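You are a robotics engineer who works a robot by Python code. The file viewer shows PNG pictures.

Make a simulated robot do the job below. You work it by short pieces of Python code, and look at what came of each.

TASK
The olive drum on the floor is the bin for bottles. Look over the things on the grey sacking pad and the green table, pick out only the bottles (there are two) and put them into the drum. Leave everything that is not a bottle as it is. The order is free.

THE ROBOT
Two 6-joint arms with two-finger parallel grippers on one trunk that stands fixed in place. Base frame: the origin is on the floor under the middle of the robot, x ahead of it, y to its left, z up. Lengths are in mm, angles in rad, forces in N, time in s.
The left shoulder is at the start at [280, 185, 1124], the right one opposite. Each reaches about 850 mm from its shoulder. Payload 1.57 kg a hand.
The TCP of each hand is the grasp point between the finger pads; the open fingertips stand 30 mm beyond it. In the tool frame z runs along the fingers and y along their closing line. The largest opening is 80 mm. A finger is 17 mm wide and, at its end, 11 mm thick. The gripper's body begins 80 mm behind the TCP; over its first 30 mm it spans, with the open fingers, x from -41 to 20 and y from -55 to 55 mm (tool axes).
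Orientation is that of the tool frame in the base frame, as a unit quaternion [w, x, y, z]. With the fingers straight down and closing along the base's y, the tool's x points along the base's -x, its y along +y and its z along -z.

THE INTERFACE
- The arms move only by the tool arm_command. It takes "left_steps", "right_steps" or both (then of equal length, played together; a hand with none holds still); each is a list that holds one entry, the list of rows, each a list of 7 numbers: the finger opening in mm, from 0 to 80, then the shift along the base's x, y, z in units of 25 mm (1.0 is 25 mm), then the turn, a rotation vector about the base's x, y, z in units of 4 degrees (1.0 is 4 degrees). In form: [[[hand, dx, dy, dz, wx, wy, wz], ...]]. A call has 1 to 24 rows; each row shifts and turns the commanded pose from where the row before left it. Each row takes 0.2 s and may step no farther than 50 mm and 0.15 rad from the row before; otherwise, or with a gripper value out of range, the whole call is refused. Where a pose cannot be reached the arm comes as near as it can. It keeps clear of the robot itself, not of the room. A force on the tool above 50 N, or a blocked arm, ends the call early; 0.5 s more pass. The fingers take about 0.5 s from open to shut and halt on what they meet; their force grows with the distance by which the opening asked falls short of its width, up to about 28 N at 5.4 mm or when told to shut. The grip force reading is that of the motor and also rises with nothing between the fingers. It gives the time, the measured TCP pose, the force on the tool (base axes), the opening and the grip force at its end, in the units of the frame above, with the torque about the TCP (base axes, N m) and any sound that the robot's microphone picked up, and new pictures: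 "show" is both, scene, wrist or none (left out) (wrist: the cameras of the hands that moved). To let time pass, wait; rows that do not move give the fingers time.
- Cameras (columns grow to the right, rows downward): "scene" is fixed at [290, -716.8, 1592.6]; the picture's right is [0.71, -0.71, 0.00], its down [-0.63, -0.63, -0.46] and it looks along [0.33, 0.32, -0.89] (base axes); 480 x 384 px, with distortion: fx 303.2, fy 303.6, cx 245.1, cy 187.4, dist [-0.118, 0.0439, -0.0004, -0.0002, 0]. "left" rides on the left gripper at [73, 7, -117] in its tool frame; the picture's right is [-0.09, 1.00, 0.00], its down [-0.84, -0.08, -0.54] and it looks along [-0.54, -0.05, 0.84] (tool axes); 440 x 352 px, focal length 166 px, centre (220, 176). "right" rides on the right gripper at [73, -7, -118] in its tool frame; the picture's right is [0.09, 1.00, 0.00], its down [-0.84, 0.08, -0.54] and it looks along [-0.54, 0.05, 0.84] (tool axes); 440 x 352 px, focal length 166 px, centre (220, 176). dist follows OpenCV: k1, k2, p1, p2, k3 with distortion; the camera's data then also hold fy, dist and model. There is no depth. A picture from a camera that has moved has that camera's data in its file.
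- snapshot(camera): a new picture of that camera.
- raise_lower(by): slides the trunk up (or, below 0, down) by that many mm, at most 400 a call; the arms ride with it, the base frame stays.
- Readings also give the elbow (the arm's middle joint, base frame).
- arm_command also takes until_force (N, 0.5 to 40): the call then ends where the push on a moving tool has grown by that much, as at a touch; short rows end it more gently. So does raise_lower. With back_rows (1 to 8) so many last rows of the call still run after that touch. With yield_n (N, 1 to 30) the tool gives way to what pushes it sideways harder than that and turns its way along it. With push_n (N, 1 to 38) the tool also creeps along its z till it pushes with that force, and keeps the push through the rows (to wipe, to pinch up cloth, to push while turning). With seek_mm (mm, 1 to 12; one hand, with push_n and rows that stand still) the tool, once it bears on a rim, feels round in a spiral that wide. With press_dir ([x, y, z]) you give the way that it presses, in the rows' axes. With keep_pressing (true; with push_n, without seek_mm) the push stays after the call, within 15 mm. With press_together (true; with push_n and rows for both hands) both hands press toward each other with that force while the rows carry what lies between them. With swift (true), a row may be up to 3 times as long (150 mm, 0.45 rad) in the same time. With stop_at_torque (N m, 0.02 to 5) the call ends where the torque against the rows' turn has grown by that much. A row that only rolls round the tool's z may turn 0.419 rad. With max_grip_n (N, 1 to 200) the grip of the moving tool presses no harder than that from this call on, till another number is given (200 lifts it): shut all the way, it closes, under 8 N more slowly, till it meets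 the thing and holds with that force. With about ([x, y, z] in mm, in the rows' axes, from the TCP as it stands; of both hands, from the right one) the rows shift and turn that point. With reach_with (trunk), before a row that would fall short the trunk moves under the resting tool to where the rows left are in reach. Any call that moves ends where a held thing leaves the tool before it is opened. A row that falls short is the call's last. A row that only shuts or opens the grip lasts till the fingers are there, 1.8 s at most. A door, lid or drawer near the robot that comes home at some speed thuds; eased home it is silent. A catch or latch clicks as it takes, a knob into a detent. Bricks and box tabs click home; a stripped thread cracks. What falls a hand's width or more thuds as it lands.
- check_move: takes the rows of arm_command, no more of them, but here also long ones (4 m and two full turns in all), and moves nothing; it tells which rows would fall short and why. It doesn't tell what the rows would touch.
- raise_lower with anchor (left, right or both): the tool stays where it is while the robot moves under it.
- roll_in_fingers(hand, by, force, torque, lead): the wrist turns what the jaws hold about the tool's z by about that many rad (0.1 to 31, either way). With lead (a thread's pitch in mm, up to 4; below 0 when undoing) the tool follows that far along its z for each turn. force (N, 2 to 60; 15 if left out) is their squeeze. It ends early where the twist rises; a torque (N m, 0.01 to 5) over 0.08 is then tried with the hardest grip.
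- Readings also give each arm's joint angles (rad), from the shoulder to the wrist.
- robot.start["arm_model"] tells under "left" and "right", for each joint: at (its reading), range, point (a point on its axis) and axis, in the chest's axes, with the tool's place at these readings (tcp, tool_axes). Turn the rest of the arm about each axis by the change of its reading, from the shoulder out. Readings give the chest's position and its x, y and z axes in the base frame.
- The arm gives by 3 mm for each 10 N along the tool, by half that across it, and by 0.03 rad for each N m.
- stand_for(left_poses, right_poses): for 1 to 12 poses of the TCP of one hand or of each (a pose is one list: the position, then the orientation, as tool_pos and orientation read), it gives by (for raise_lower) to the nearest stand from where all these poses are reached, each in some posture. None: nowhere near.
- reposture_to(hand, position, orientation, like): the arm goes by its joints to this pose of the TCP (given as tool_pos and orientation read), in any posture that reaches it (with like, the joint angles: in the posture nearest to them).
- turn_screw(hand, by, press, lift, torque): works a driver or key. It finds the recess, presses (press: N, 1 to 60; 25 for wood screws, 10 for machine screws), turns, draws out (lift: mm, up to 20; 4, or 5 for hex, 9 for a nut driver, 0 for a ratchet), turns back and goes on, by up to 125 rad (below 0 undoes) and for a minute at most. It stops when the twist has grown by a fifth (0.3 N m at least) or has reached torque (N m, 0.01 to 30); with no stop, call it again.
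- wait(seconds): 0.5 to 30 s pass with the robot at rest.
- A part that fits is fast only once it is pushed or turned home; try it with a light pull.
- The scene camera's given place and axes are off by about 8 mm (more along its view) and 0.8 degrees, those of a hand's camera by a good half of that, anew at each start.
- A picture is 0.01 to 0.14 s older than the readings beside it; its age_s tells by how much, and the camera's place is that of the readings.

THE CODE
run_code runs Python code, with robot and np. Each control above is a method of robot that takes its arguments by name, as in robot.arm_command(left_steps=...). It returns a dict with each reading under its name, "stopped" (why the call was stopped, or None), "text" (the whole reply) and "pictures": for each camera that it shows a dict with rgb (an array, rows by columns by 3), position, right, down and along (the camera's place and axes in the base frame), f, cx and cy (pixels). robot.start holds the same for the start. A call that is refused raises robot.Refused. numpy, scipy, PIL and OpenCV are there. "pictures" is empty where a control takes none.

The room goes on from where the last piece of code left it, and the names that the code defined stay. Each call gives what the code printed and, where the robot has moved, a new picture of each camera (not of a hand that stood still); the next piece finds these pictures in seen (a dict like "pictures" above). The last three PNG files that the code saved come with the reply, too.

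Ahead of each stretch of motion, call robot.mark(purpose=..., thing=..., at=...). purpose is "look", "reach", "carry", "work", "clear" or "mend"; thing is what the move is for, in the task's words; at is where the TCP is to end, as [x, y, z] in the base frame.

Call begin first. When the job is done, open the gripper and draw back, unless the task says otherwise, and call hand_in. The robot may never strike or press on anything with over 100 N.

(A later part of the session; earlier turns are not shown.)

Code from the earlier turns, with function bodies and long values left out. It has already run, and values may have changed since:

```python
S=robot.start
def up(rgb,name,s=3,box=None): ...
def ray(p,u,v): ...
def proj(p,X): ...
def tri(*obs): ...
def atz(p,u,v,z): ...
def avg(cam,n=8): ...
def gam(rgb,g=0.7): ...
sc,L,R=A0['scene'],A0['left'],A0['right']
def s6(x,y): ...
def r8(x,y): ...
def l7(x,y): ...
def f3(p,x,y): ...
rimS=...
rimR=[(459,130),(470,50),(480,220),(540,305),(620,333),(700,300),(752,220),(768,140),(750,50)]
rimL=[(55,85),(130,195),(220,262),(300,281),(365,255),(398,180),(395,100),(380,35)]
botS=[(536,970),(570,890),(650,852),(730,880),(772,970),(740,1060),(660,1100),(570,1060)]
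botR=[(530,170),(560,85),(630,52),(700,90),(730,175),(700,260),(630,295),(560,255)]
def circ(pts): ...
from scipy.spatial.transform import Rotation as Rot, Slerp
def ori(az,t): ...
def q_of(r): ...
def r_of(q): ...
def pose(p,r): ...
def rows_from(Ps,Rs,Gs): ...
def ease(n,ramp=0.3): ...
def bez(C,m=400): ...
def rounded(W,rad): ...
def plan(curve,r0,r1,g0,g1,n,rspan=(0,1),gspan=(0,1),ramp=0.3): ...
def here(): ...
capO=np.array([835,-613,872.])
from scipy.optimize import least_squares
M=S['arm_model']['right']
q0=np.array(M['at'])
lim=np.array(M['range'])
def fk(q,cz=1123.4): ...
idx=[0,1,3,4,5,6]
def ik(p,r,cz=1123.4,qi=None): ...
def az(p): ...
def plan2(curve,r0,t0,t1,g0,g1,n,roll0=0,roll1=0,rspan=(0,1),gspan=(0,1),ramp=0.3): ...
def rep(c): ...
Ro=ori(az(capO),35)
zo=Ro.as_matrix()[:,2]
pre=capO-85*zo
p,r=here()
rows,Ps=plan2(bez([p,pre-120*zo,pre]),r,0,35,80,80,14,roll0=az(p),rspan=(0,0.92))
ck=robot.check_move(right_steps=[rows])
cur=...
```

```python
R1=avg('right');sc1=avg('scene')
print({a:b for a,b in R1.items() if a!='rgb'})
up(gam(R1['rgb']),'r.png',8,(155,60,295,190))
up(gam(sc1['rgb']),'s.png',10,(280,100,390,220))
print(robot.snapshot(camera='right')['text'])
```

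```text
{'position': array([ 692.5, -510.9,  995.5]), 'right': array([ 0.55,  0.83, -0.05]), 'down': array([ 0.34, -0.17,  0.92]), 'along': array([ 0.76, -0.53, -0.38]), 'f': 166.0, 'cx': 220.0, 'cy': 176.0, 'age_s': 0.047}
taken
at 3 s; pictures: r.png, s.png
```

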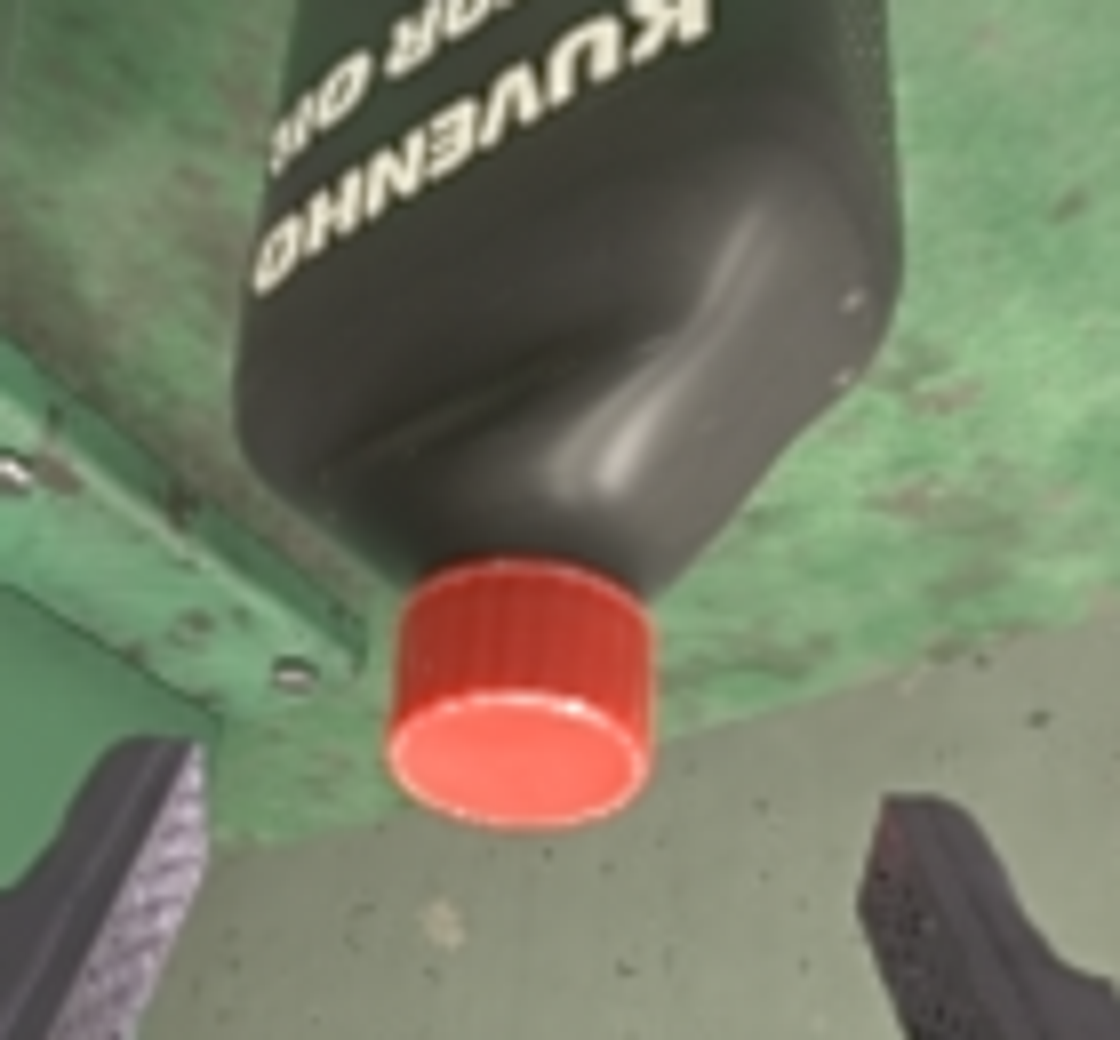

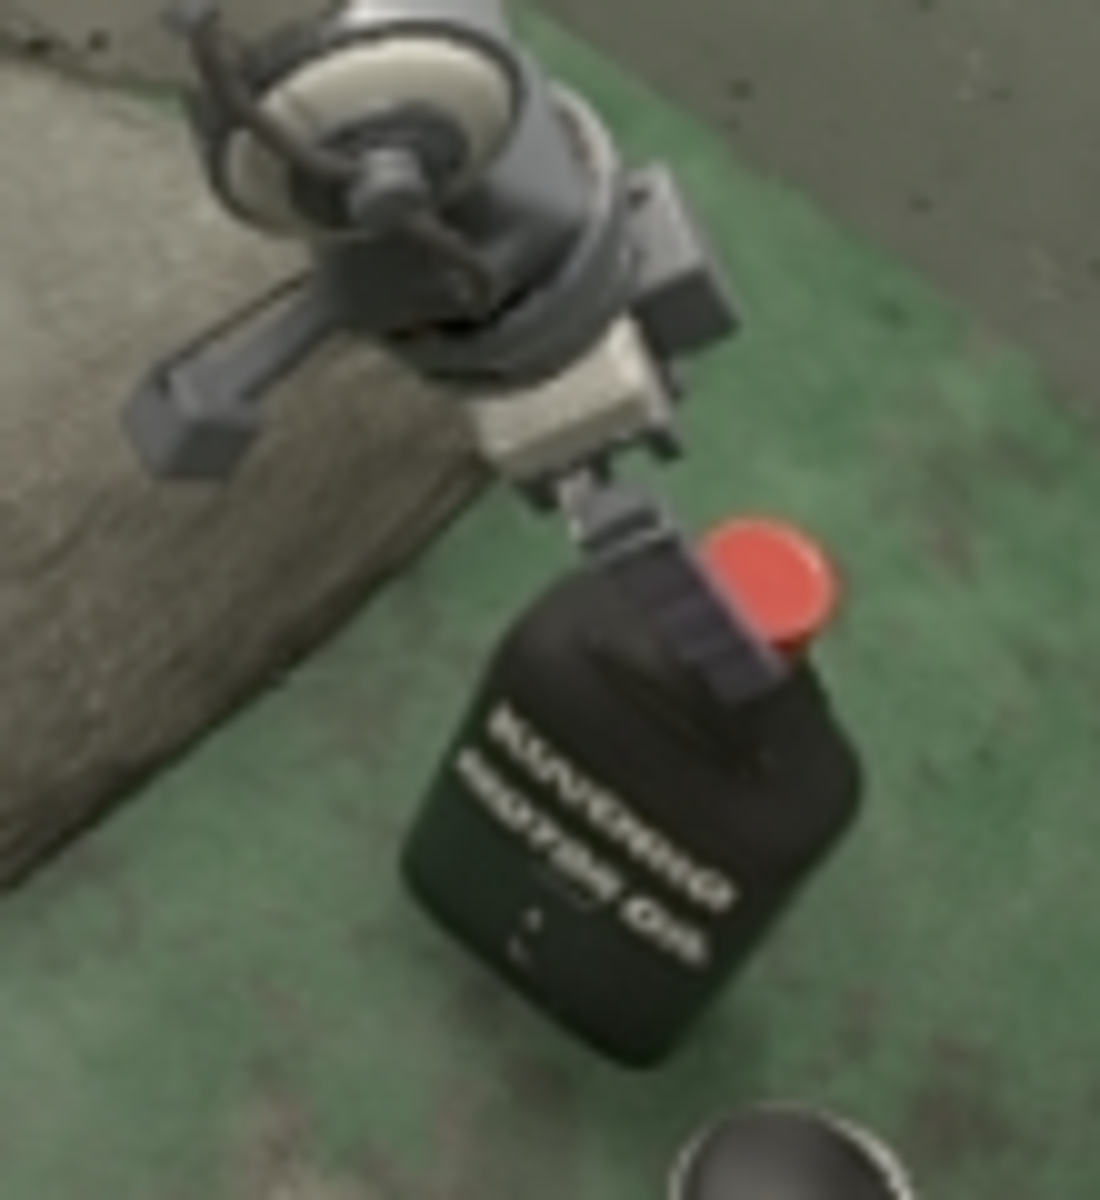

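```python
def r1(x,y): return (R1,155+x/8-.5,60+y/8-.5)
def s10(x,y): return (sc1,280+x/10-.5,100+y/10-.5)
print('cap top',tri(s6(938,588),r1(520,764)),tri(s6(938,588),r1(520,764),l7(305,815)))
p,r=here();Rm=r.as_matrix()
for sy in (-1,1):
    pts=[p+Rm@np.array(v) for v in ([8.5,sy*40,30],[-8.5,sy*40,30],[8.5,sy*51,30],[-8.5,sy*51,30])]
    print(sy,((proj(R1,pts)+.5-[155,60])*8).round().tolist(),((proj(sc1,pts)+.5-[280,100])*10).round().tolist())
print('cam in scene',((proj(sc1,R1['position'])+.5-[280,100])*10))
X,_=tri(s6(938,588),r1(520,764));d=(X-R1['position'])@R1['along'];print('dia',(655-386)/8/166*d, 'scene dia',88/6/303*((X-sc['position'])@sc['along']))
print('dot',tri(s6(801,792),(R1,216,39)),tri(r8(299,264),(R1,216,39)),tri(l7(571,446),(R1,216,39)))
print('cup',tri(s6(957,970),(R1,126,75)))
up(gam(R1['rgb']),'r.png',3)
up(gam(sc1['rgb']),'s.png',3)
```

```text
cap top (array([ 831.7, -612.4,  896.1]), [np.float64(3.4), np.float64(3.4)]) (array([ 835.6, -613.3,  888.1]), [np.float64(1.4), np.float64(7.5), np.float64(6.4)])
-1 [[204.0, 677.0], [209.0, 805.0], [110.0, 669.0], [120.0, 798.0]] [[698.0, 667.0], [759.0, 642.0], [710.0, 702.0], [771.0, 678.0]]
1 [[871.0, 735.0], [840.0, 857.0], [961.0, 743.0], [925.0, 864.0]] [[616.0, 423.0], [673.0, 397.0], [605.0, 391.0], [662.0, 365.0]]
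cam in scene [[228.74 431.41]]
dia 39.90224261295181 scene dia 40.11450231023102
dot (array([ 805.9, -610.8,  714.4]), [np.float64(1.9), np.float64(1.9)]) (array([ 800.5, -602.4,  729.5]), [np.float64(3.7), np.float64(3.7)]) (array([ 811.6, -618.9,  698. ]), [np.float64(3.3), np.float64(3.3)])
cup (array([ 751.2, -732.7,  769. ]), [np.float64(1.9), np.float64(1.9)])
at 3 s; pictures: r.png, s.png
```

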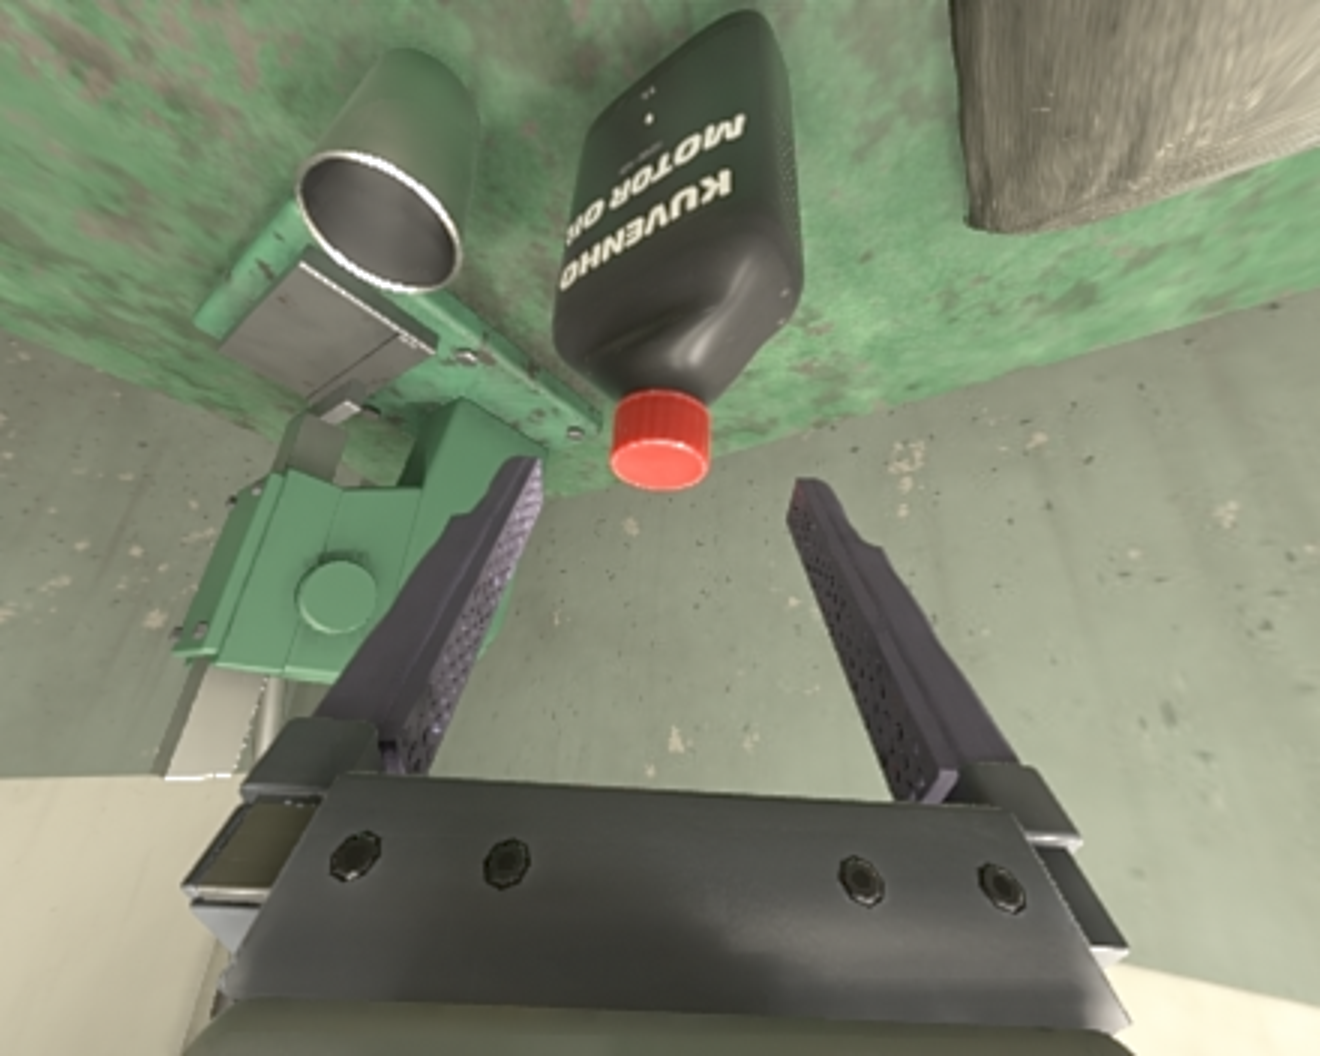

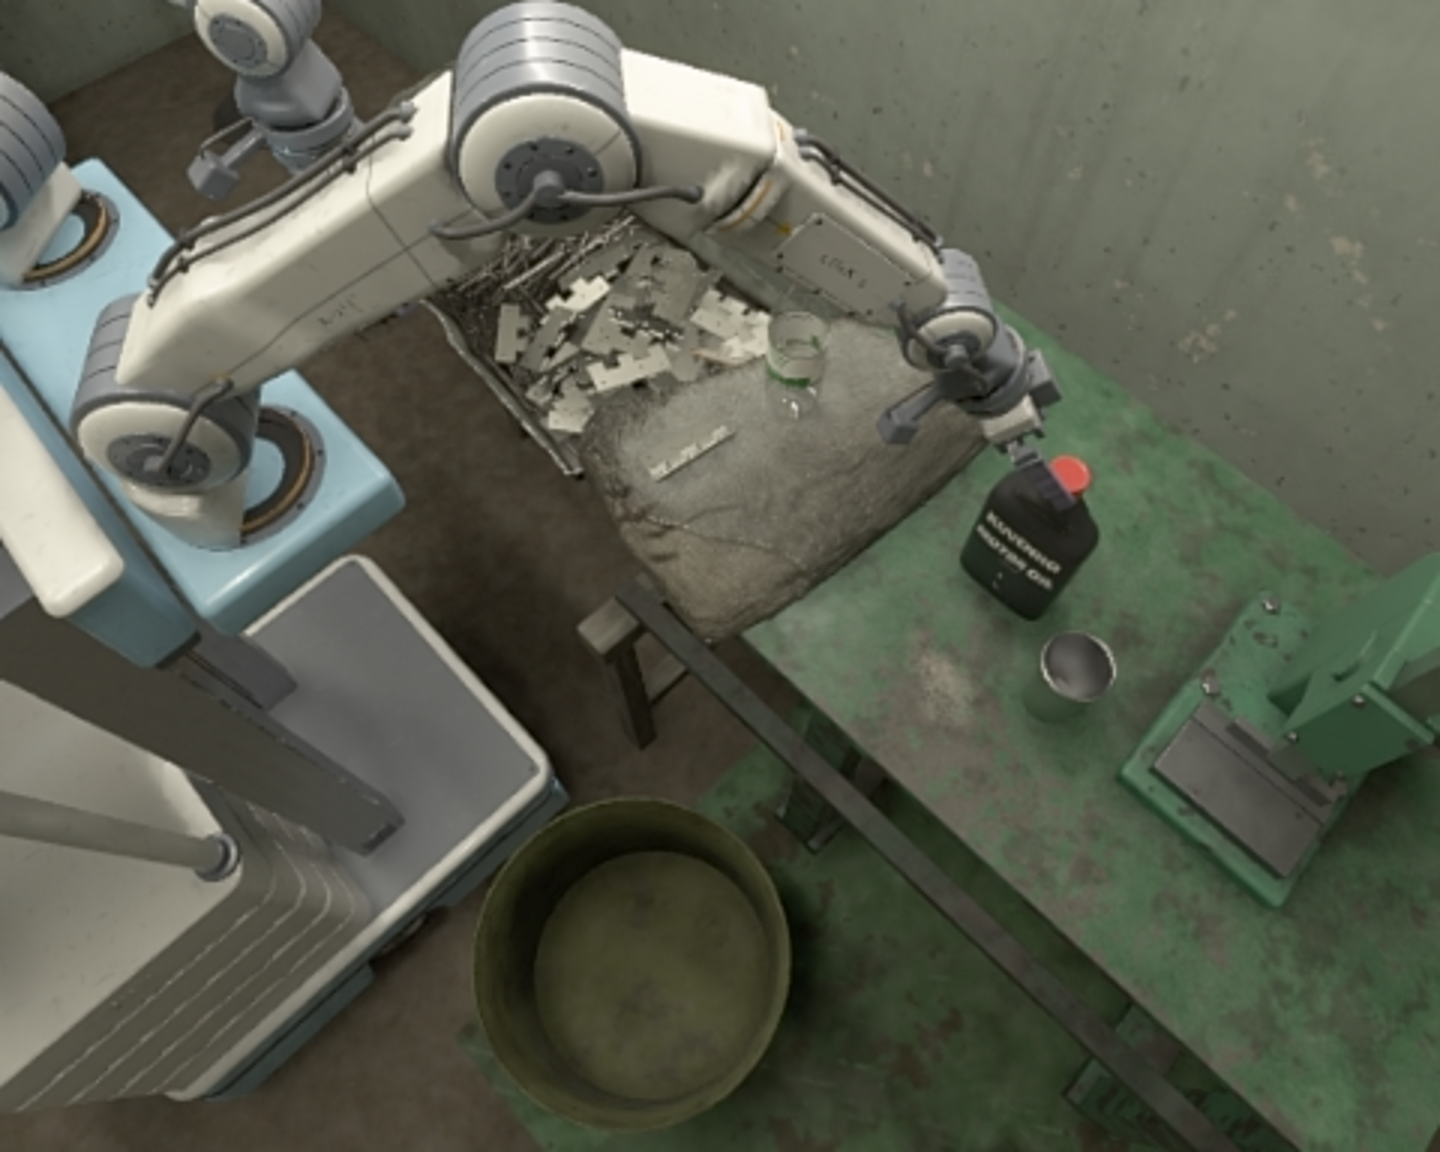

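```python
def tag(p,cam): p['cam']=cam; return p
for p_,c in ((sc,'scene'),(sc1,'scene'),(L,'left'),(R,'right'),(R1,'right')): tag(p_,c)
CAL={c:np.zeros(6) for c in ('scene','left','right')}
def corr(p,cal=None):
    c=(cal or CAL)[p['cam']];B=np.stack([p['right'],p['down'],p['along']],1)
    B2=B@Rot.from_rotvec(c[3:]).as_matrix();q=dict(p)
    q['position']=p['position']+B@c[:3];q['right'],q['down'],q['along']=B2.T;return q
LM={'capO':[s6(938,588),r1(520,764),l7(305,815)],
'dot':[s6(801,792),r8(299,264),l7(571,446),f3(R1,649,119)],
'dot2':[s6(793,808),r8(305,226),l7(599,414),f3(R1,648,93)],
'cup':[s6(957,970),l7(193,458),f3(R1,382,226)],
'padc':[s6(798,512),r8(540,425),f3(R1,966,222)],
'press':[f3(sc,1120,772),f3(R,375,597),l7(125,322)],
'bolt1':[f3(sc,1270,604),f3(R1,574,433)],
'bolt2':[f3(sc,1211,682),f3(R1,468,356)],
'plate':[f3(sc,1154,766),f3(R1,303,262),l7(62,392),f3(R,355,620)],
'plate2':[f3(sc,1285,877),f3(R1,218,350),f3(R,219,614)],
'post':[f3(sc1,603,652),f3(R,808,392),f3(L,486,291)],
'post2':[f3(sc1,578,627),f3(R,843,393),f3(L,527,288)],
'tray':[f3(sc1,578,472),f3(R,932,528),f3(L,578,410)],
'railend':[f3(sc1,617,594),f3(R,833,441),f3(L,532,348)],
'stain':[s6(690,1015),f3(R,535,573),l7(455,205)],
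'label':[s6(395,310),r8(982,572)],
}
def tl(c,side,v): return np.array(c[side+'_tool_pos'])+r_of(c[side+'_orientation']).apply(v)
cur1=cur
KN=[(r1(204,793),tl(cur1,'right',[0,-40,30])),(r1(871,850),tl(cur1,'right',[0,40,30])),
    (f3(L,540,477),tl(S,'left',[0,-40,30])),(f3(L,799,455),tl(S,'left',[0,40,30])),
    (s10(755,692),tl(cur1,'right',[0,-48,30]))]
def ba(LM,KN,verbose=True):
    names=list(LM);cams=['scene','left','right']
    x0=np.r_[np.zeros(18),np.concatenate([tri(*LM[n])[0] for n in names])]
    sig=np.r_[[6,6,10],[.01]*3,[3.5,3.5,5],[.006]*3,[3.5,3.5,5],[.006]*3]
    def f(x):
        cal={c:x[6*i:6*i+6]*sig[6*i:6*i+6] for i,c in enumerate(cams)};res=[x[:18]]
        for j,n in enumerate(names):
            for p,u,v in LM[n]: res.append((proj(corr(p,cal),x[18+3*j:21+3*j])[0]-[u,v])/0.6)
        for (p,u,v),X in KN: res.append((proj(corr(p,cal),X)[0]-[u,v])/0.9)
        return np.concatenate(res)
    s=least_squares(f,x0,loss='soft_l1',f_scale=2.5)
    cal={c:s.x[6*i:6*i+6]*sig[6*i:6*i+6] for i,c in enumerate(cams)}
    X={n:s.x[18+3*j:21+3*j] for j,n in enumerate(names)}
    if verbose:
        for c in cal: print(c,cal[c][:3],np.degrees(cal[c][3:]))
        for n in names: print(n,X[n],[round(float(np.linalg.norm(proj(corr(p,cal),X[n])[0]-[u,v])),1) for p,u,v in LM[n]])
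        print([ (proj(corr(p,cal),Xk)[0]-[u,v]).round(1).tolist() for (p,u,v),Xk in KN])
    return cal,X
CAL,XL=ba(LM,KN)
def C(o): return (corr(o[0]),o[1],o[2])
c=XL['capO'];e=(c-R1['position']);e[2]=0;e/=np.linalg.norm(e)
for dz in (0,18,20,22,24): print(dz,(proj(corr(R1),c-20*e-[0,0,dz])+.5-[155,60])*8)
for z in (950,960,970,980): print(z,atz(*C(s6(411,160)),z))
print('base clear',tri(C(s6(380,445)),C(r8(930,335))))
for z in (340,350,360,370,380):
    print(z,[circ([atz(*C(f3(p,*q)),z) for q in pts]) for p,pts in ((sc,rimS),(R,rimR),(L,rimL))])
for z in (0,15):
    print(z,[circ([atz(*C(f3(p,*q)),z) for q in pts]) for p,pts in ((sc,botS),(R,botR))])
for z in (650,660,670): print(z,atz(*C(r8(310,194)),z),atz(*C(s6(785,835)),z),atz(*C(f3(R1,660,58)),z))
```

```text
scene [-3.73 -2.78  2.15] [-0.29  0.08 -0.37]
left [-1.53  0.97  4.64] [-0.56 -0.48 -0.17]
right [ 1.93 -6.56  0.55] [-0.05 -0.91  0.29]
capO [ 830.82 -610.41  892.1 ] [0.7, 0.5, 0.5]
dot [ 801.79 -608.94  717.36] [0.5, 0.6, 0.1, 0.2]
dot2 [ 801.62 -610.67  694.75] [0.5, 0.5, 0.3, 0.1]
cup [ 749.16 -729.99  764.65] [0.4, 0.4, 0.3]
padc [ 973.46 -485.96  679.61] [0.2, 0.4, 0.2]
press [ 727.78 -833.33  685.42] [0.5, 0.2, 0.5]
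bolt1 [ 997.81 -846.64  706.18] [0.1, 0.0]
bolt2 [ 868.85 -846.88  703.64] [0.6, 0.5]
plate [ 746.2  -851.29  713.54] [0.2, 0.5, 0.3, 1.2]
plate2 [  745.15 -1009.64   715.75] [0.3, 0.2, 0.5]
post [ 476.16 -285.55  490.09] [0.4, 0.4, 0.1]
post2 [ 476.27 -235.93  488.05] [0.6, 0.5, 0.5]
tray [ 568.97 -162.66  676.6 ] [1.2, 0.1, 0.8]
railend [ 540.29 -240.88  505.92] [0.3, 0.5, 0.6]
stain [ 682.71 -639.3   665.33] [1.3, 2.1, 0.2]
label [ 783.23 -308.01  869.02] [0.1, 0.1]
[[0.9, 0.6], [-1.0, -0.4], [1.3, -0.4], [-1.2, 0.1], [-0.4, -1.0]]
0 [[524.12 686.65]]
18 [[531.01 575.69]]
20 [[531.75 563.86]]
22 [[532.48 552.13]]
24 [[533.2  540.49]]
950 [ 803.  -293.1  950. ]
960 [ 795.  -299.6  960. ]
970 [ 787.  -306.1  970. ]
980 [ 779.  -312.7  980. ]
base clear (array([ 781.9, -306.9,  754.9]), [np.float64(0.1), np.float64(0.1)])
340 [(array([ 251., -567.]), 204, np.float64(2.1)), (array([ 243., -574.]), 206, np.float64(3.1)), (array([ 245., -592.]), 208, np.float64(1.7))]
350 [(array([ 251., -569.]), 202, np.float64(2.0)), (array([ 244., -573.]), 203, np.float64(3.1)), (array([ 247., -585.]), 206, np.float64(1.7))]
360 [(array([ 251., -570.]), 201, np.float64(2.0)), (array([ 244., -572.]), 201, np.float64(3.1)), (array([ 250., -579.]), 203, np.float64(1.7))]
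370 [(array([ 252., -571.]), 199, np.float64(2.0)), (array([ 245., -571.]), 198, np.float64(3.0)), (array([ 252., -572.]), 201, np.float64(1.6))]
380 [(array([ 252., -572.]), 198, np.float64(2.0)), (array([ 245., -570.]), 196, np.float64(3.0)), (array([ 254., -565.]), 198, np.float64(1.6))]
0 [(array([ 247., -573.]), 192, np.float64(1.9)), (array([ 252., -573.]), 191, np.float64(1.3))]
15 [(array([ 248., -574.]), 190, np.float64(1.9)), (array([ 252., -572.]), 188, np.float64(1.3))]
650 [ 825.5 -619.6  650. ] [ 810.4 -611.4  650. ] [ 808.9 -611.5  650. ]
660 [ 815.  -617.3  660. ] [ 804.9 -612.4  660. ] [ 805.4 -608.4  660. ]
670 [ 804.5 -614.9  670. ] [ 799.4 -613.5  670. ] [ 802.  -605.4  670. ]
at 3 s; pictures: none, as the robot has not moved
```

```python
capO=XL['capO']-[0,0,11]
zo=ori(az(capO),35).as_matrix()[:,2]
gO=capO-11*zo;print(gO)
p,r=here()
rows,Ps=plan2(bez([p,gO-30*zo,gO]),r,35,35,80,62,6,gspan=(0.2,1))
rows+=[[0,0,0,0,0,0,0]]
robot.mark(purpose='reach',thing='black motor oil bottle',at=[float(v) for v in gO])
cur=robot.arm_command(right_steps=[rows]);rep(cur)
R2=tag(avg('right',3),'right');up(gam(R2['rgb']),'r.png',3)
up(gam(avg('scene',3)['rgb']),'s.png',10,(280,100,390,220))
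```

```text
[ 825.83 -606.55  890.11]
max step mm 13.2 rad 0.003
{'stopped': None, 't': 5.3, 'left_tool_pos': [477.0, -67.8, 1026.2], 'right_tool_pos': [824.9, -607.3, 891.9], 'right_orientation': [0.284, 0.308, 0.903, -0.097], 'right_wrist_force': [0.2, 0.5, -0.1], 'right_wrist_torque': [-0.02, 0.0, 0.02], 'right_gripper_width': 38.2, 'right_gripper_force': 28.6, 'right_joint angles': [0.66, 1.127, 0.0, 1.126, 0.005, 0.278, -0.007], 'right_elbow': [528.0, -376.1, 1231.9], 'chest position': [280.5, -0.4, 1123.5]}
["right joints allow a turn about the tool's z of: [2.967, -2.967]"]
at 5 s; pictures: scene, right, r.png, s.png
```

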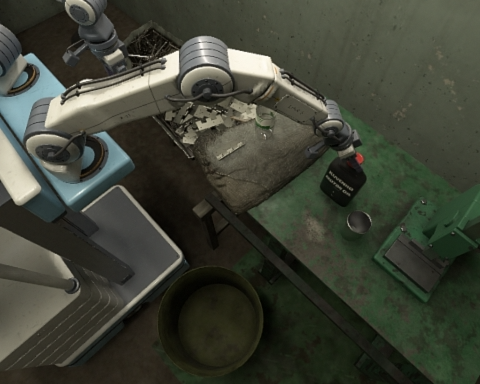

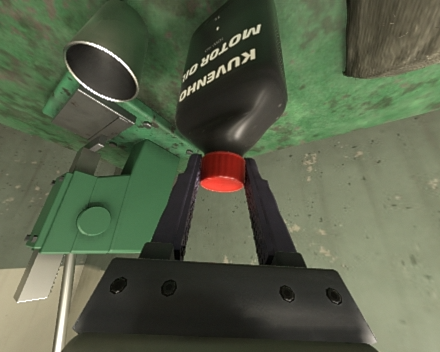

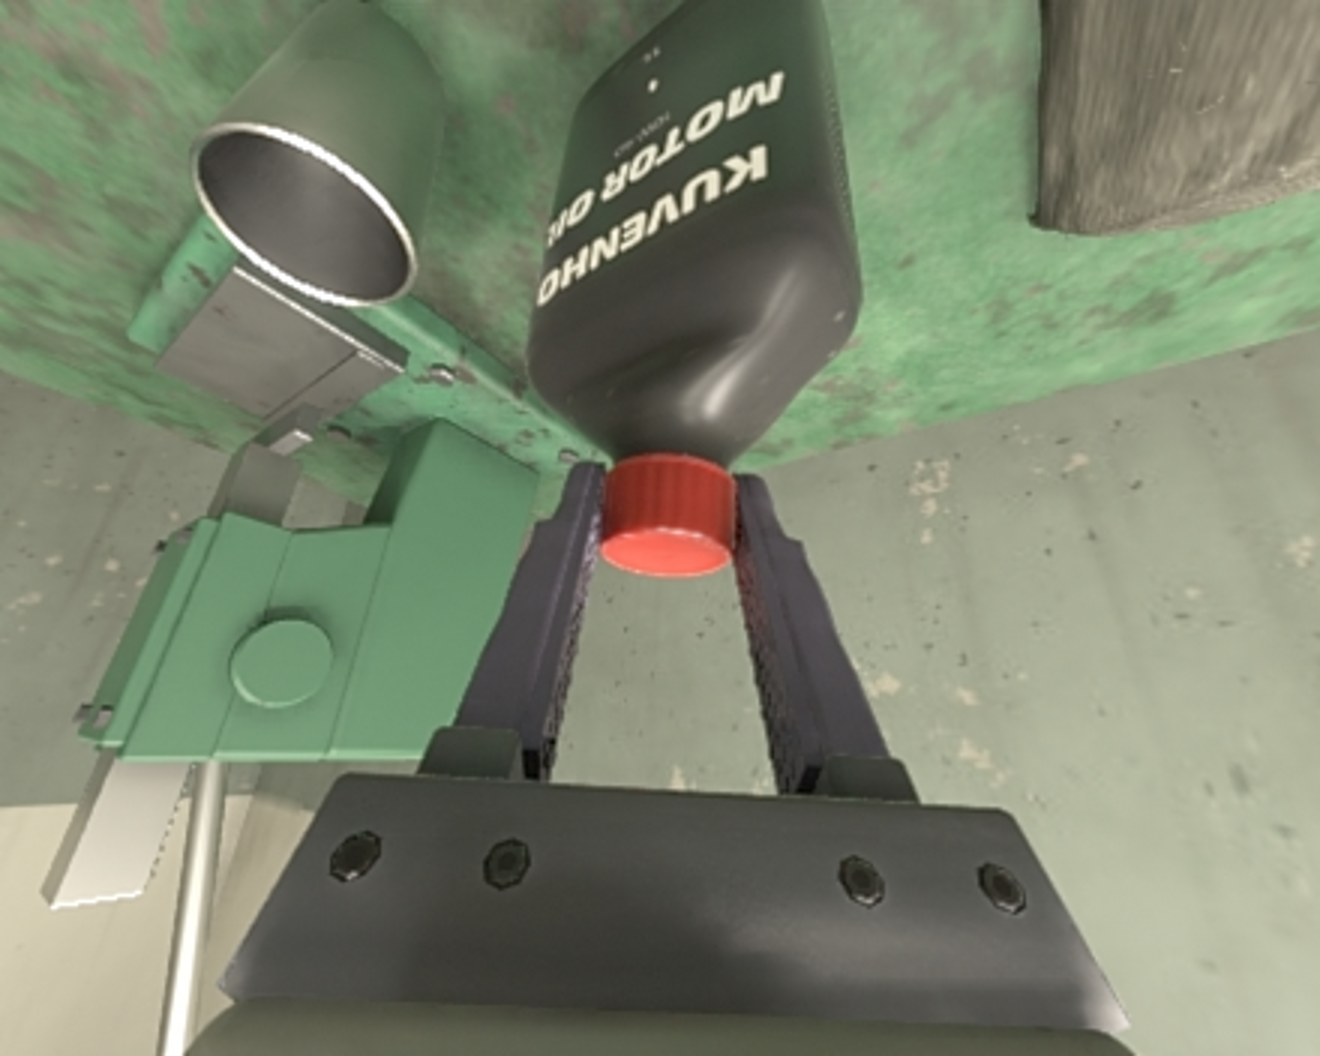

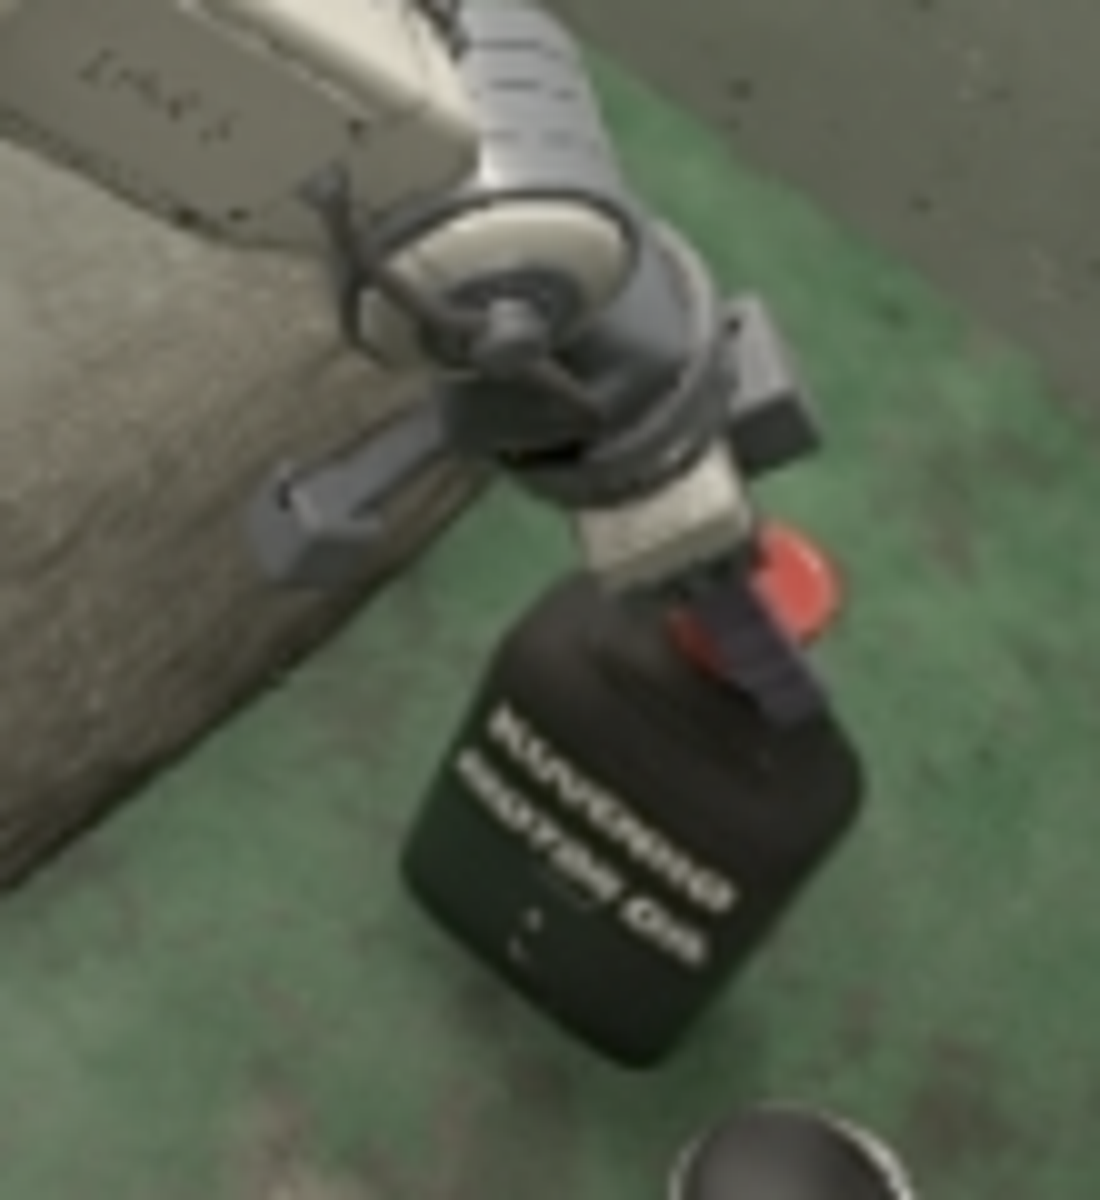

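```python
zgO=cur['right_tool_pos'][2]
plO=np.array([178,-610,230.])
p,r=here()
rows,Ps=plan2(bez([p,p+[0,0,55],p+[-25,5,80]]),r,35,35,0,0,5)
robot.mark(purpose='carry',thing='black motor oil bottle',at=[float(v) for v in plO])
cur=robot.arm_command(right_steps=[rows]);rep(cur)
p,r=here()
curve=rounded([p,[178,-610,p[2]],[178,-610,535]],[330])
rows,Ps=plan2(curve,r,35,35,0,0,24,ramp=0.2)
print(Ps)
print(robot.check_move(right_steps=[rows])['text'])
```

```text
max step mm 21.5 rad 0.007
{'stopped': None, 't': 6.9, 'left_tool_pos': [477.0, -67.8, 1026.1], 'right_tool_pos': [799.8, -602.6, 972.0], 'right_orientation': [0.284, 0.315, 0.9, -0.098], 'right_wrist_force': [-0.3, 0.5, 0.0], 'right_wrist_torque': [0.0, -0.03, -0.01], 'right_gripper_width': 38.2, 'right_gripper_force': 28.3, 'right_joint angles': [0.677, 0.906, 0.0, 1.292, 0.01, 0.333, -0.012], 'right_elbow': [498.7, -363.0, 1295.9], 'chest position': [280.5, -0.4, 1123.4]}
["right joints allow a turn about the tool's z of: [2.967, -2.967]"]
max step mm 45.5 rad 0.098
[[ 799.8  -602.6   972.  ]
 [ 792.39 -602.69  972.  ]
 [ 770.94 -602.94  972.  ]
 [ 737.74 -603.34  972.  ]
 [ 696.31 -603.83  972.  ]
 [ 651.03 -604.37  972.  ]
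 [ 605.54 -604.91  972.  ]
 [ 560.05 -605.45  972.  ]
 [ 514.56 -605.99  972.  ]
 [ 469.09 -606.54  970.78]
 [ 423.89 -607.07  965.79]
 [ 379.45 -607.6   956.19]
 [ 336.63 -608.11  940.96]
 [ 296.78 -608.59  919.14]
 [ 261.54 -609.01  890.48]
 [ 232.44 -609.35  855.6 ]
 [ 210.24 -609.62  815.96]
 [ 194.57 -609.8   773.3 ]
 [ 184.64 -609.92  728.92]
 [ 179.43 -609.98  683.74]
 [ 178.   -610.    638.5 ]
 [ 178.   -610.    597.06]
 [ 178.   -610.    563.86]
 [ 178.   -610.    542.41]
 [ 178.   -610.    535.  ]]
right hand would fall short: row 6, 7, 8, 9, 10, 14, 15, 17, 18, 20, 23 (row 6: the arm can't take that pose from this posture; short by 22.0 mm and 0.035 rad; another posture of the arm reaches the last pose; with reach_with the robot looks for a place from which the rows are in reach)
at 7 s; pictures: scene, right
```

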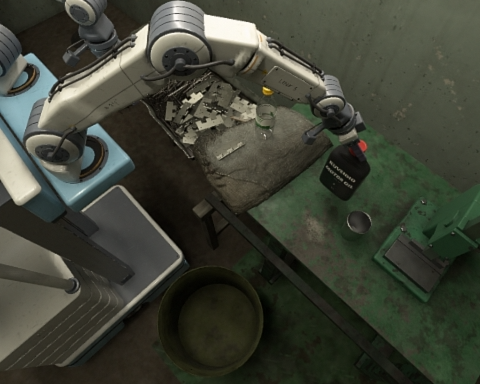

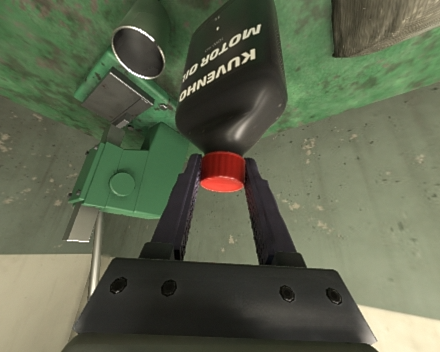

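```python
for i,P in enumerate(Ps): print(i,ik(P,ori(az(P),35)))
for d in (-0.6,-0.3,0.3,0.6):
    r0=Rot.from_euler('z',d,degrees=True)*r
    rows_,_=plan2(curve,r0,35,35,0,0,24,ramp=0.2)
    print(d,robot.check_move(right_steps=[rows_])['text'][:170])
```

```text
0 (array([ 0.68,  0.91,  0.  ,  1.29,  0.  ,  0.33, -0.  ]), np.float64(0.0))
1 (array([ 0.68,  0.89,  0.  ,  1.33,  0.  ,  0.31, -0.  ]), np.float64(0.0))
2 (array([ 0.71,  0.84,  0.  ,  1.42,  0.  ,  0.26, -0.  ]), np.float64(0.0))
3 (array([ 0.74,  0.78,  0.  ,  1.56,  0.  ,  0.19, -0.  ]), np.float64(0.0))
4 (array([ 0.79,  0.71,  0.  ,  1.71,  0.  ,  0.12, -0.  ]), np.float64(0.0))
5 (array([ 0.85,  0.64,  0.  ,  1.85,  0.  ,  0.04, -0.  ]), np.float64(0.0))
6 (array([ 0.91,  0.58,  0.  ,  1.97, -0.  , -0.02,  0.  ]), np.float64(0.0))
7 (array([ 0.98,  0.53,  0.  ,  2.08, -0.  , -0.08,  0.  ]), np.float64(0.0))
8 (array([ 1.06,  0.49,  0.  ,  2.17, -0.  , -0.13,  0.  ]), np.float64(0.0))
9 (array([ 1.15,  0.45,  0.  ,  2.25, -0.  , -0.17, -0.  ]), np.float64(0.0))
10 (array([ 1.24,  0.44,  0.  ,  2.31, -0.  , -0.22, -0.  ]), np.float64(0.0))
11 (array([ 1.34,  0.45,  0.  ,  2.35, -0.  , -0.27, -0.  ]), np.float64(0.0))
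12 (array([ 1.44,  0.49,  0.  ,  2.38, -0.  , -0.34, -0.  ]), np.float64(0.0))
13 (array([ 1.53,  0.56,  0.  ,  2.39, -0.  , -0.42, -0.  ]), np.float64(0.0))
14 (array([ 1.62,  0.66,  0.  ,  2.38, -0.  , -0.51, -0.  ]), np.float64(0.0))
15 (array([ 1.68,  0.79,  0.  ,  2.34, -0.  , -0.6 , -0.  ]), np.float64(0.0))
16 (array([ 1.73,  0.92,  0.  ,  2.28, -0.  , -0.67, -0.  ]), np.float64(0.0))
17 (array([ 1.77,  1.07,  0.  ,  2.2 , -0.  , -0.74, -0.  ]), np.float64(0.0))
18 (array([ 1.79,  1.21,  0.  ,  2.1 , -0.  , -0.78, -0.  ]), np.float64(0.0))
19 (array([ 1.8 ,  1.35,  0.  ,  1.98, -0.  , -0.8 , -0.  ]), np.float64(0.0))
20 (array([ 1.81,  1.49,  0.  ,  1.85, -0.  , -0.81, -0.  ]), np.float64(0.0))
21 (array([ 1.81,  1.61,  0.  ,  1.72, -0.  , -0.8 , -0.  ]), np.float64(0.0))
22 (array([ 1.81,  1.71,  0.  ,  1.59, -0.  , -0.77, -0.  ]), np.float64(0.0))
23 (array([ 1.81,  1.78,  0.  ,  1.5 , -0.  , -0.75, -0.  ]), np.float64(0.0))
24 (array([ 1.81,  1.8 ,  0.  ,  1.47, -0.  , -0.74, -0.  ]), np.float64(0.0))
max step mm 45.5 rad 0.098
-0.6 every row is in reach
max step mm 45.5 rad 0.098
-0.3 every row is in reach
max step mm 45.5 rad 0.098
0.3 right hand would fall short: row 6, 10, 13, 14, 15, 16, 18, 19, 21 (row 6: the arm can't take that pose from this posture; short by 22.0 mm and 0.035 rad; another posture
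max step mm 45.5 rad 0.098
0.6 right hand would fall short: row 6, 10, 12, 14, 15, 17, 18, 20, 24 (row 6: the arm can't take that pose from this posture; short by 20.0 mm and 0.035 rad; another posture
at 7 s; pictures: scene
```

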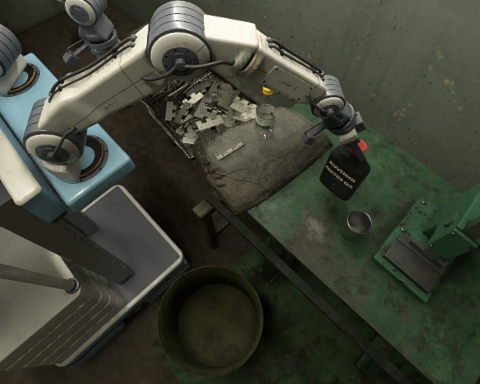

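```python
def ok(rows): return 'fall short' not in robot.check_move(right_steps=[rows])['text']
def mk(Ps,ts,r0,g,d=0):
    Rs=[ori(az(P)+d,t) for P,t in zip(Ps,ts)];Rs[0]=r0
    return rows_from(Ps,Rs,np.broadcast_to(g,len(Ps)))
ds=np.arange(-2,3.01,0.25)
print([float(d) for d in ds if ok(mk(Ps,[35]*25,r,0,d))])
ts=np.interp(np.arange(25),[0,2,9,11,15,24],[35,35,20,20,35,35])
print([round(float(ik(P,ori(az(P),t))[0][5]),2) for P,t in zip(Ps,ts)])
print([float(d) for d in ds if ok(mk(Ps,ts,r,0,d))])
```

```text
[0.5, 0.75, 1.0, 1.25]
[0.33, 0.31, 0.26, 0.26, 0.25, 0.24, 0.24, 0.24, 0.26, 0.28, 0.23, 0.18, 0.01, -0.18, -0.39, -0.6, -0.67, -0.74, -0.78, -0.8, -0.81, -0.8, -0.77, -0.75, -0.74]
[0.25, 0.5, 0.75, 1.0, 1.25, 1.5, 1.75]
at 7 s; pictures: scene
```

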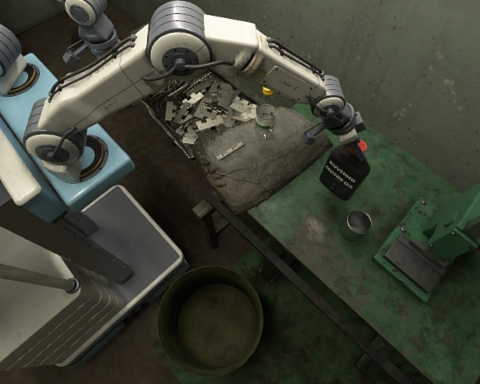

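```python
rows=mk(Ps,[35]*25,r,0,0.85)
assert ok(rows)
robot.mark(purpose='carry',thing='black motor oil bottle',at=[float(v) for v in plO])
cur=robot.arm_command(right_steps=[rows]);rep(cur)
R3=tag(avg('right',3),'right');up(gam(R3['rgb']),'r.png',3)
sc3=tag(avg('scene',6),'scene');up(gam(sc3['rgb']),'s.png',3)
```

```text
{'stopped': None, 't': 12.1, 'left_tool_pos': [477.0, -67.9, 1026.2], 'right_tool_pos': [179.0, -611.0, 535.2], 'right_orientation': [0.184, 0.745, 0.595, -0.238], 'right_wrist_force': [-0.4, -0.5, -0.7], 'right_wrist_torque': [-0.04, 0.01, 0.0], 'right_gripper_width': 38.2, 'right_gripper_force': 28.2, 'right_joint angles': [1.803, 1.803, 0.0, 1.473, 0.005, -0.745, -0.016], 'right_elbow': [208.1, -487.0, 1013.7], 'chest position': [280.5, -0.4, 1123.5]}
["right joints allow a turn about the tool's z of: [2.967, -2.967]"]
at 12 s; pictures: scene, right, r.png, s.png
```

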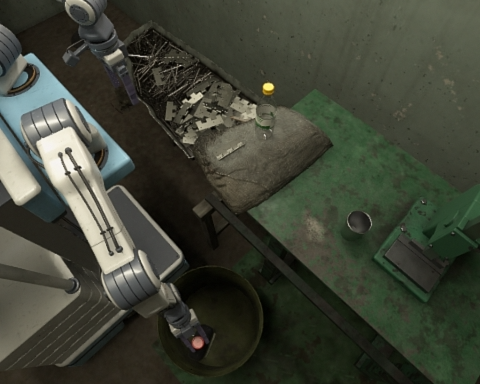

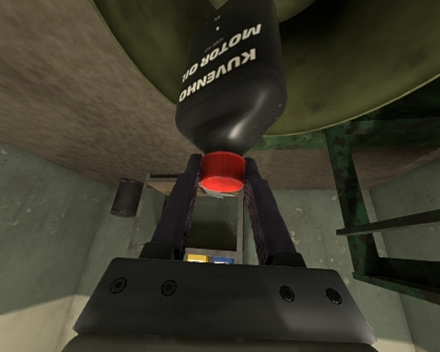

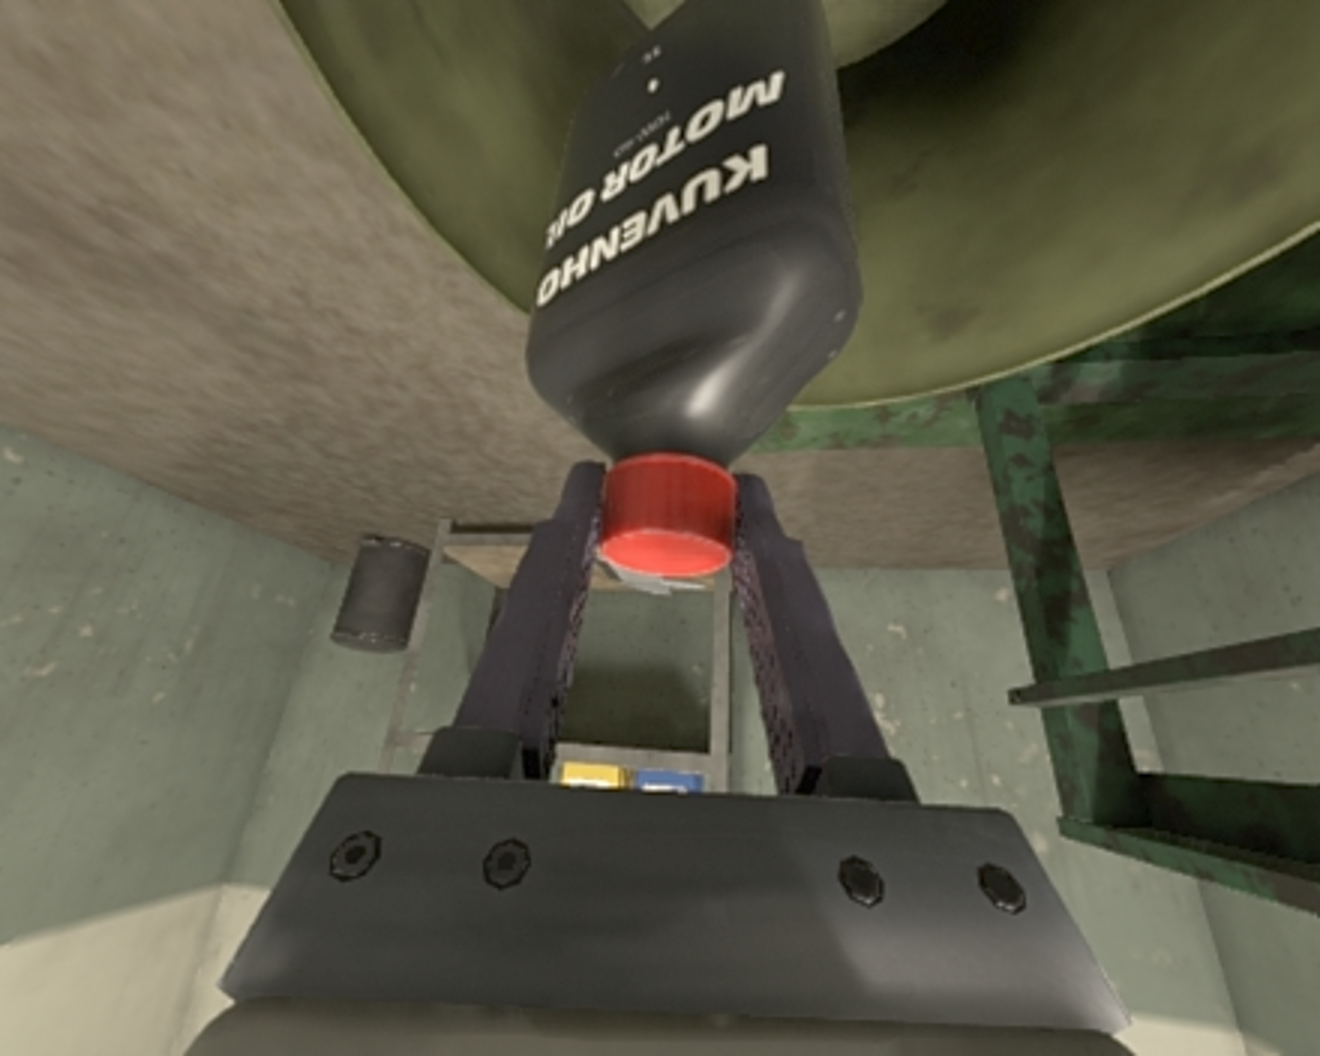

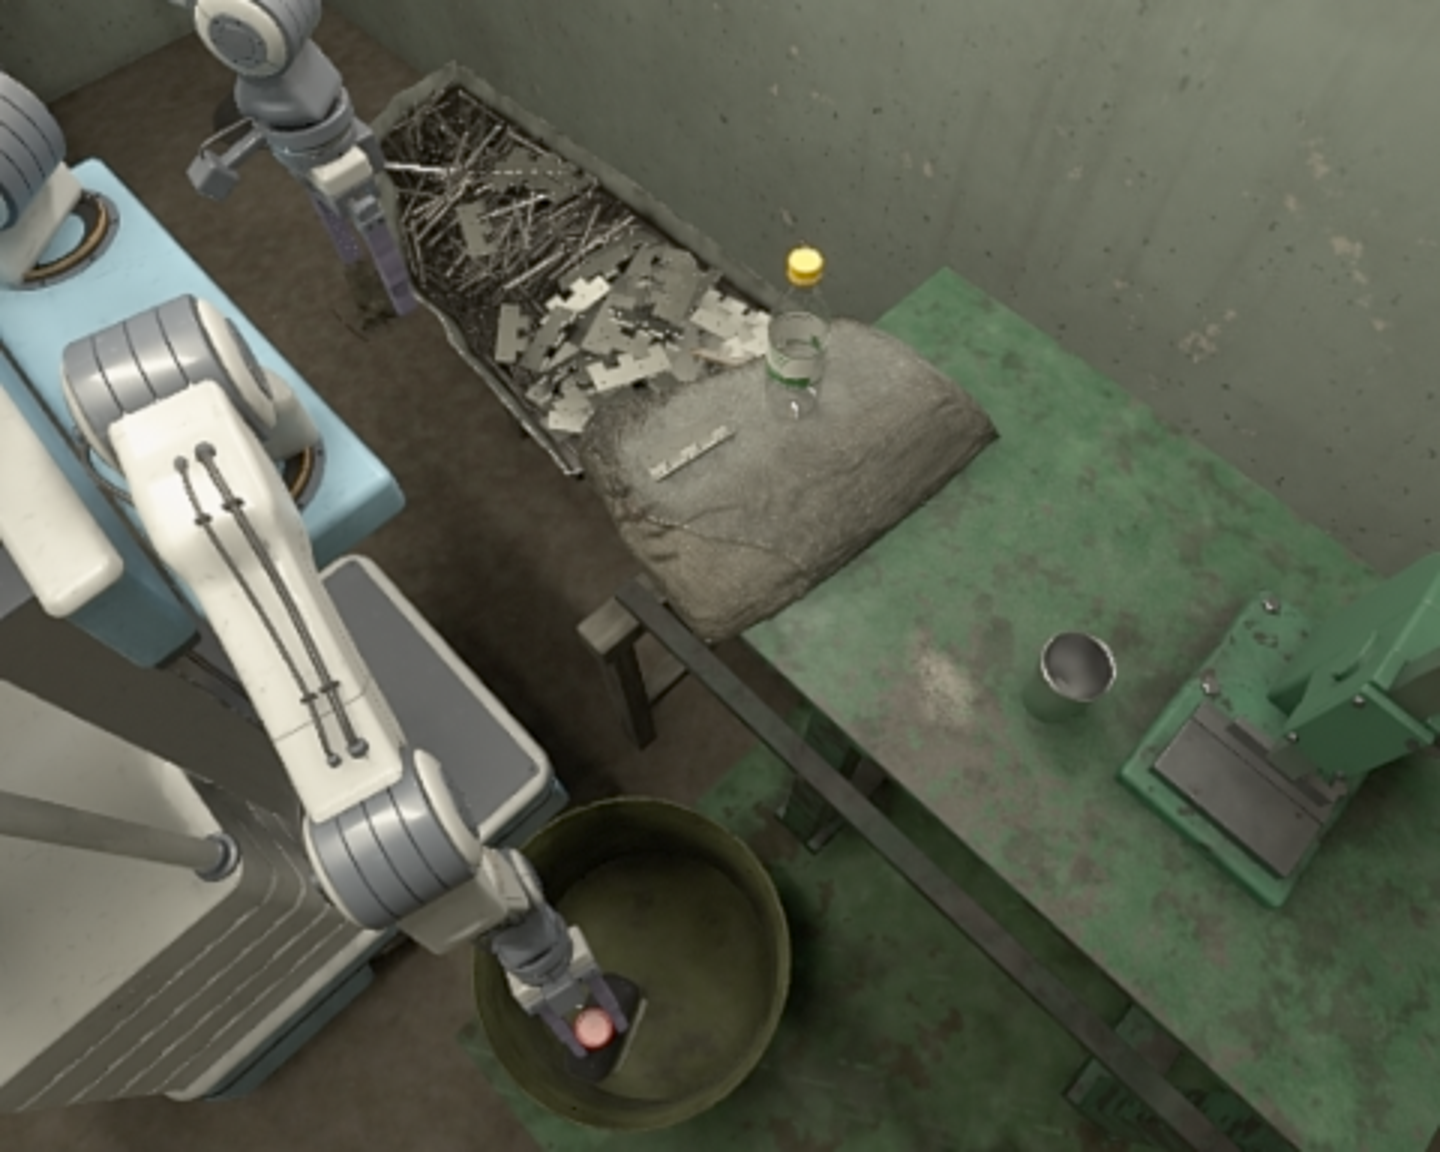

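```python
robot.mark(purpose='carry',thing='black motor oil bottle',at=[float(v) for v in plO])
cur=robot.raise_lower(by=-275);rep(cur)
if not cur['stopped']:
    cur=robot.arm_command(right_steps=[[[0,0,0,-0.2,0,0,0]]*10],until_force=3);rep(cur)
```

```text
{'stopped': None, 't': 15.9, 'left_tool_pos': [476.5, -68.2, 753.1], 'right_tool_pos': [178.7, -611.0, 261.2], 'right_orientation': [0.184, 0.746, 0.595, -0.238], 'right_wrist_force': [0.0, 0.4, -0.5], 'right_wrist_torque': [0.0, 0.01, 0.03], 'right_gripper_width': 38.2, 'right_gripper_force': 27.5, 'right_joint angles': [1.803, 1.798, 0.0, 1.48, 0.005, -0.747, -0.014], 'right_elbow': [207.8, -489.5, 737.1], 'chest position': [279.9, -0.2, 847.8]}
[]
{'stopped': "stopped in row 8 (right hand): the force on the tool changed by as much as was asked; the commanded pose now lies on the row's line, as far along as the tool got", 't': 18.0, 'left_tool_pos': [475.7, -67.8, 751.5], 'right_tool_pos': [177.8, -608.5, 232.2], 'right_orientation': [0.189, 0.745, 0.593, -0.238], 'right_wrist_force': [-1.1, 0.2, 0.6], 'right_wrist_torque': [-0.01, 0.01, -0.01], 'right_gripper_width': 38.2, 'right_gripper_force': 28.1, 'right_joint angles': [1.81, 1.897, 0.0, 1.342, -0.009, -0.714, -0.005], 'right_elbow': [209.0, -474.7, 708.1], 'chest position': [279.8, -0.2, 847.9]}
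["right joints allow a turn about the tool's z of: [2.967, -2.967]", "stopped in row 8 (right hand): the force on the tool changed by as much as was asked; the commanded pose now lies on the row's line, as far along as the tool got"]
at 18 s; pictures: scene, right, left
```

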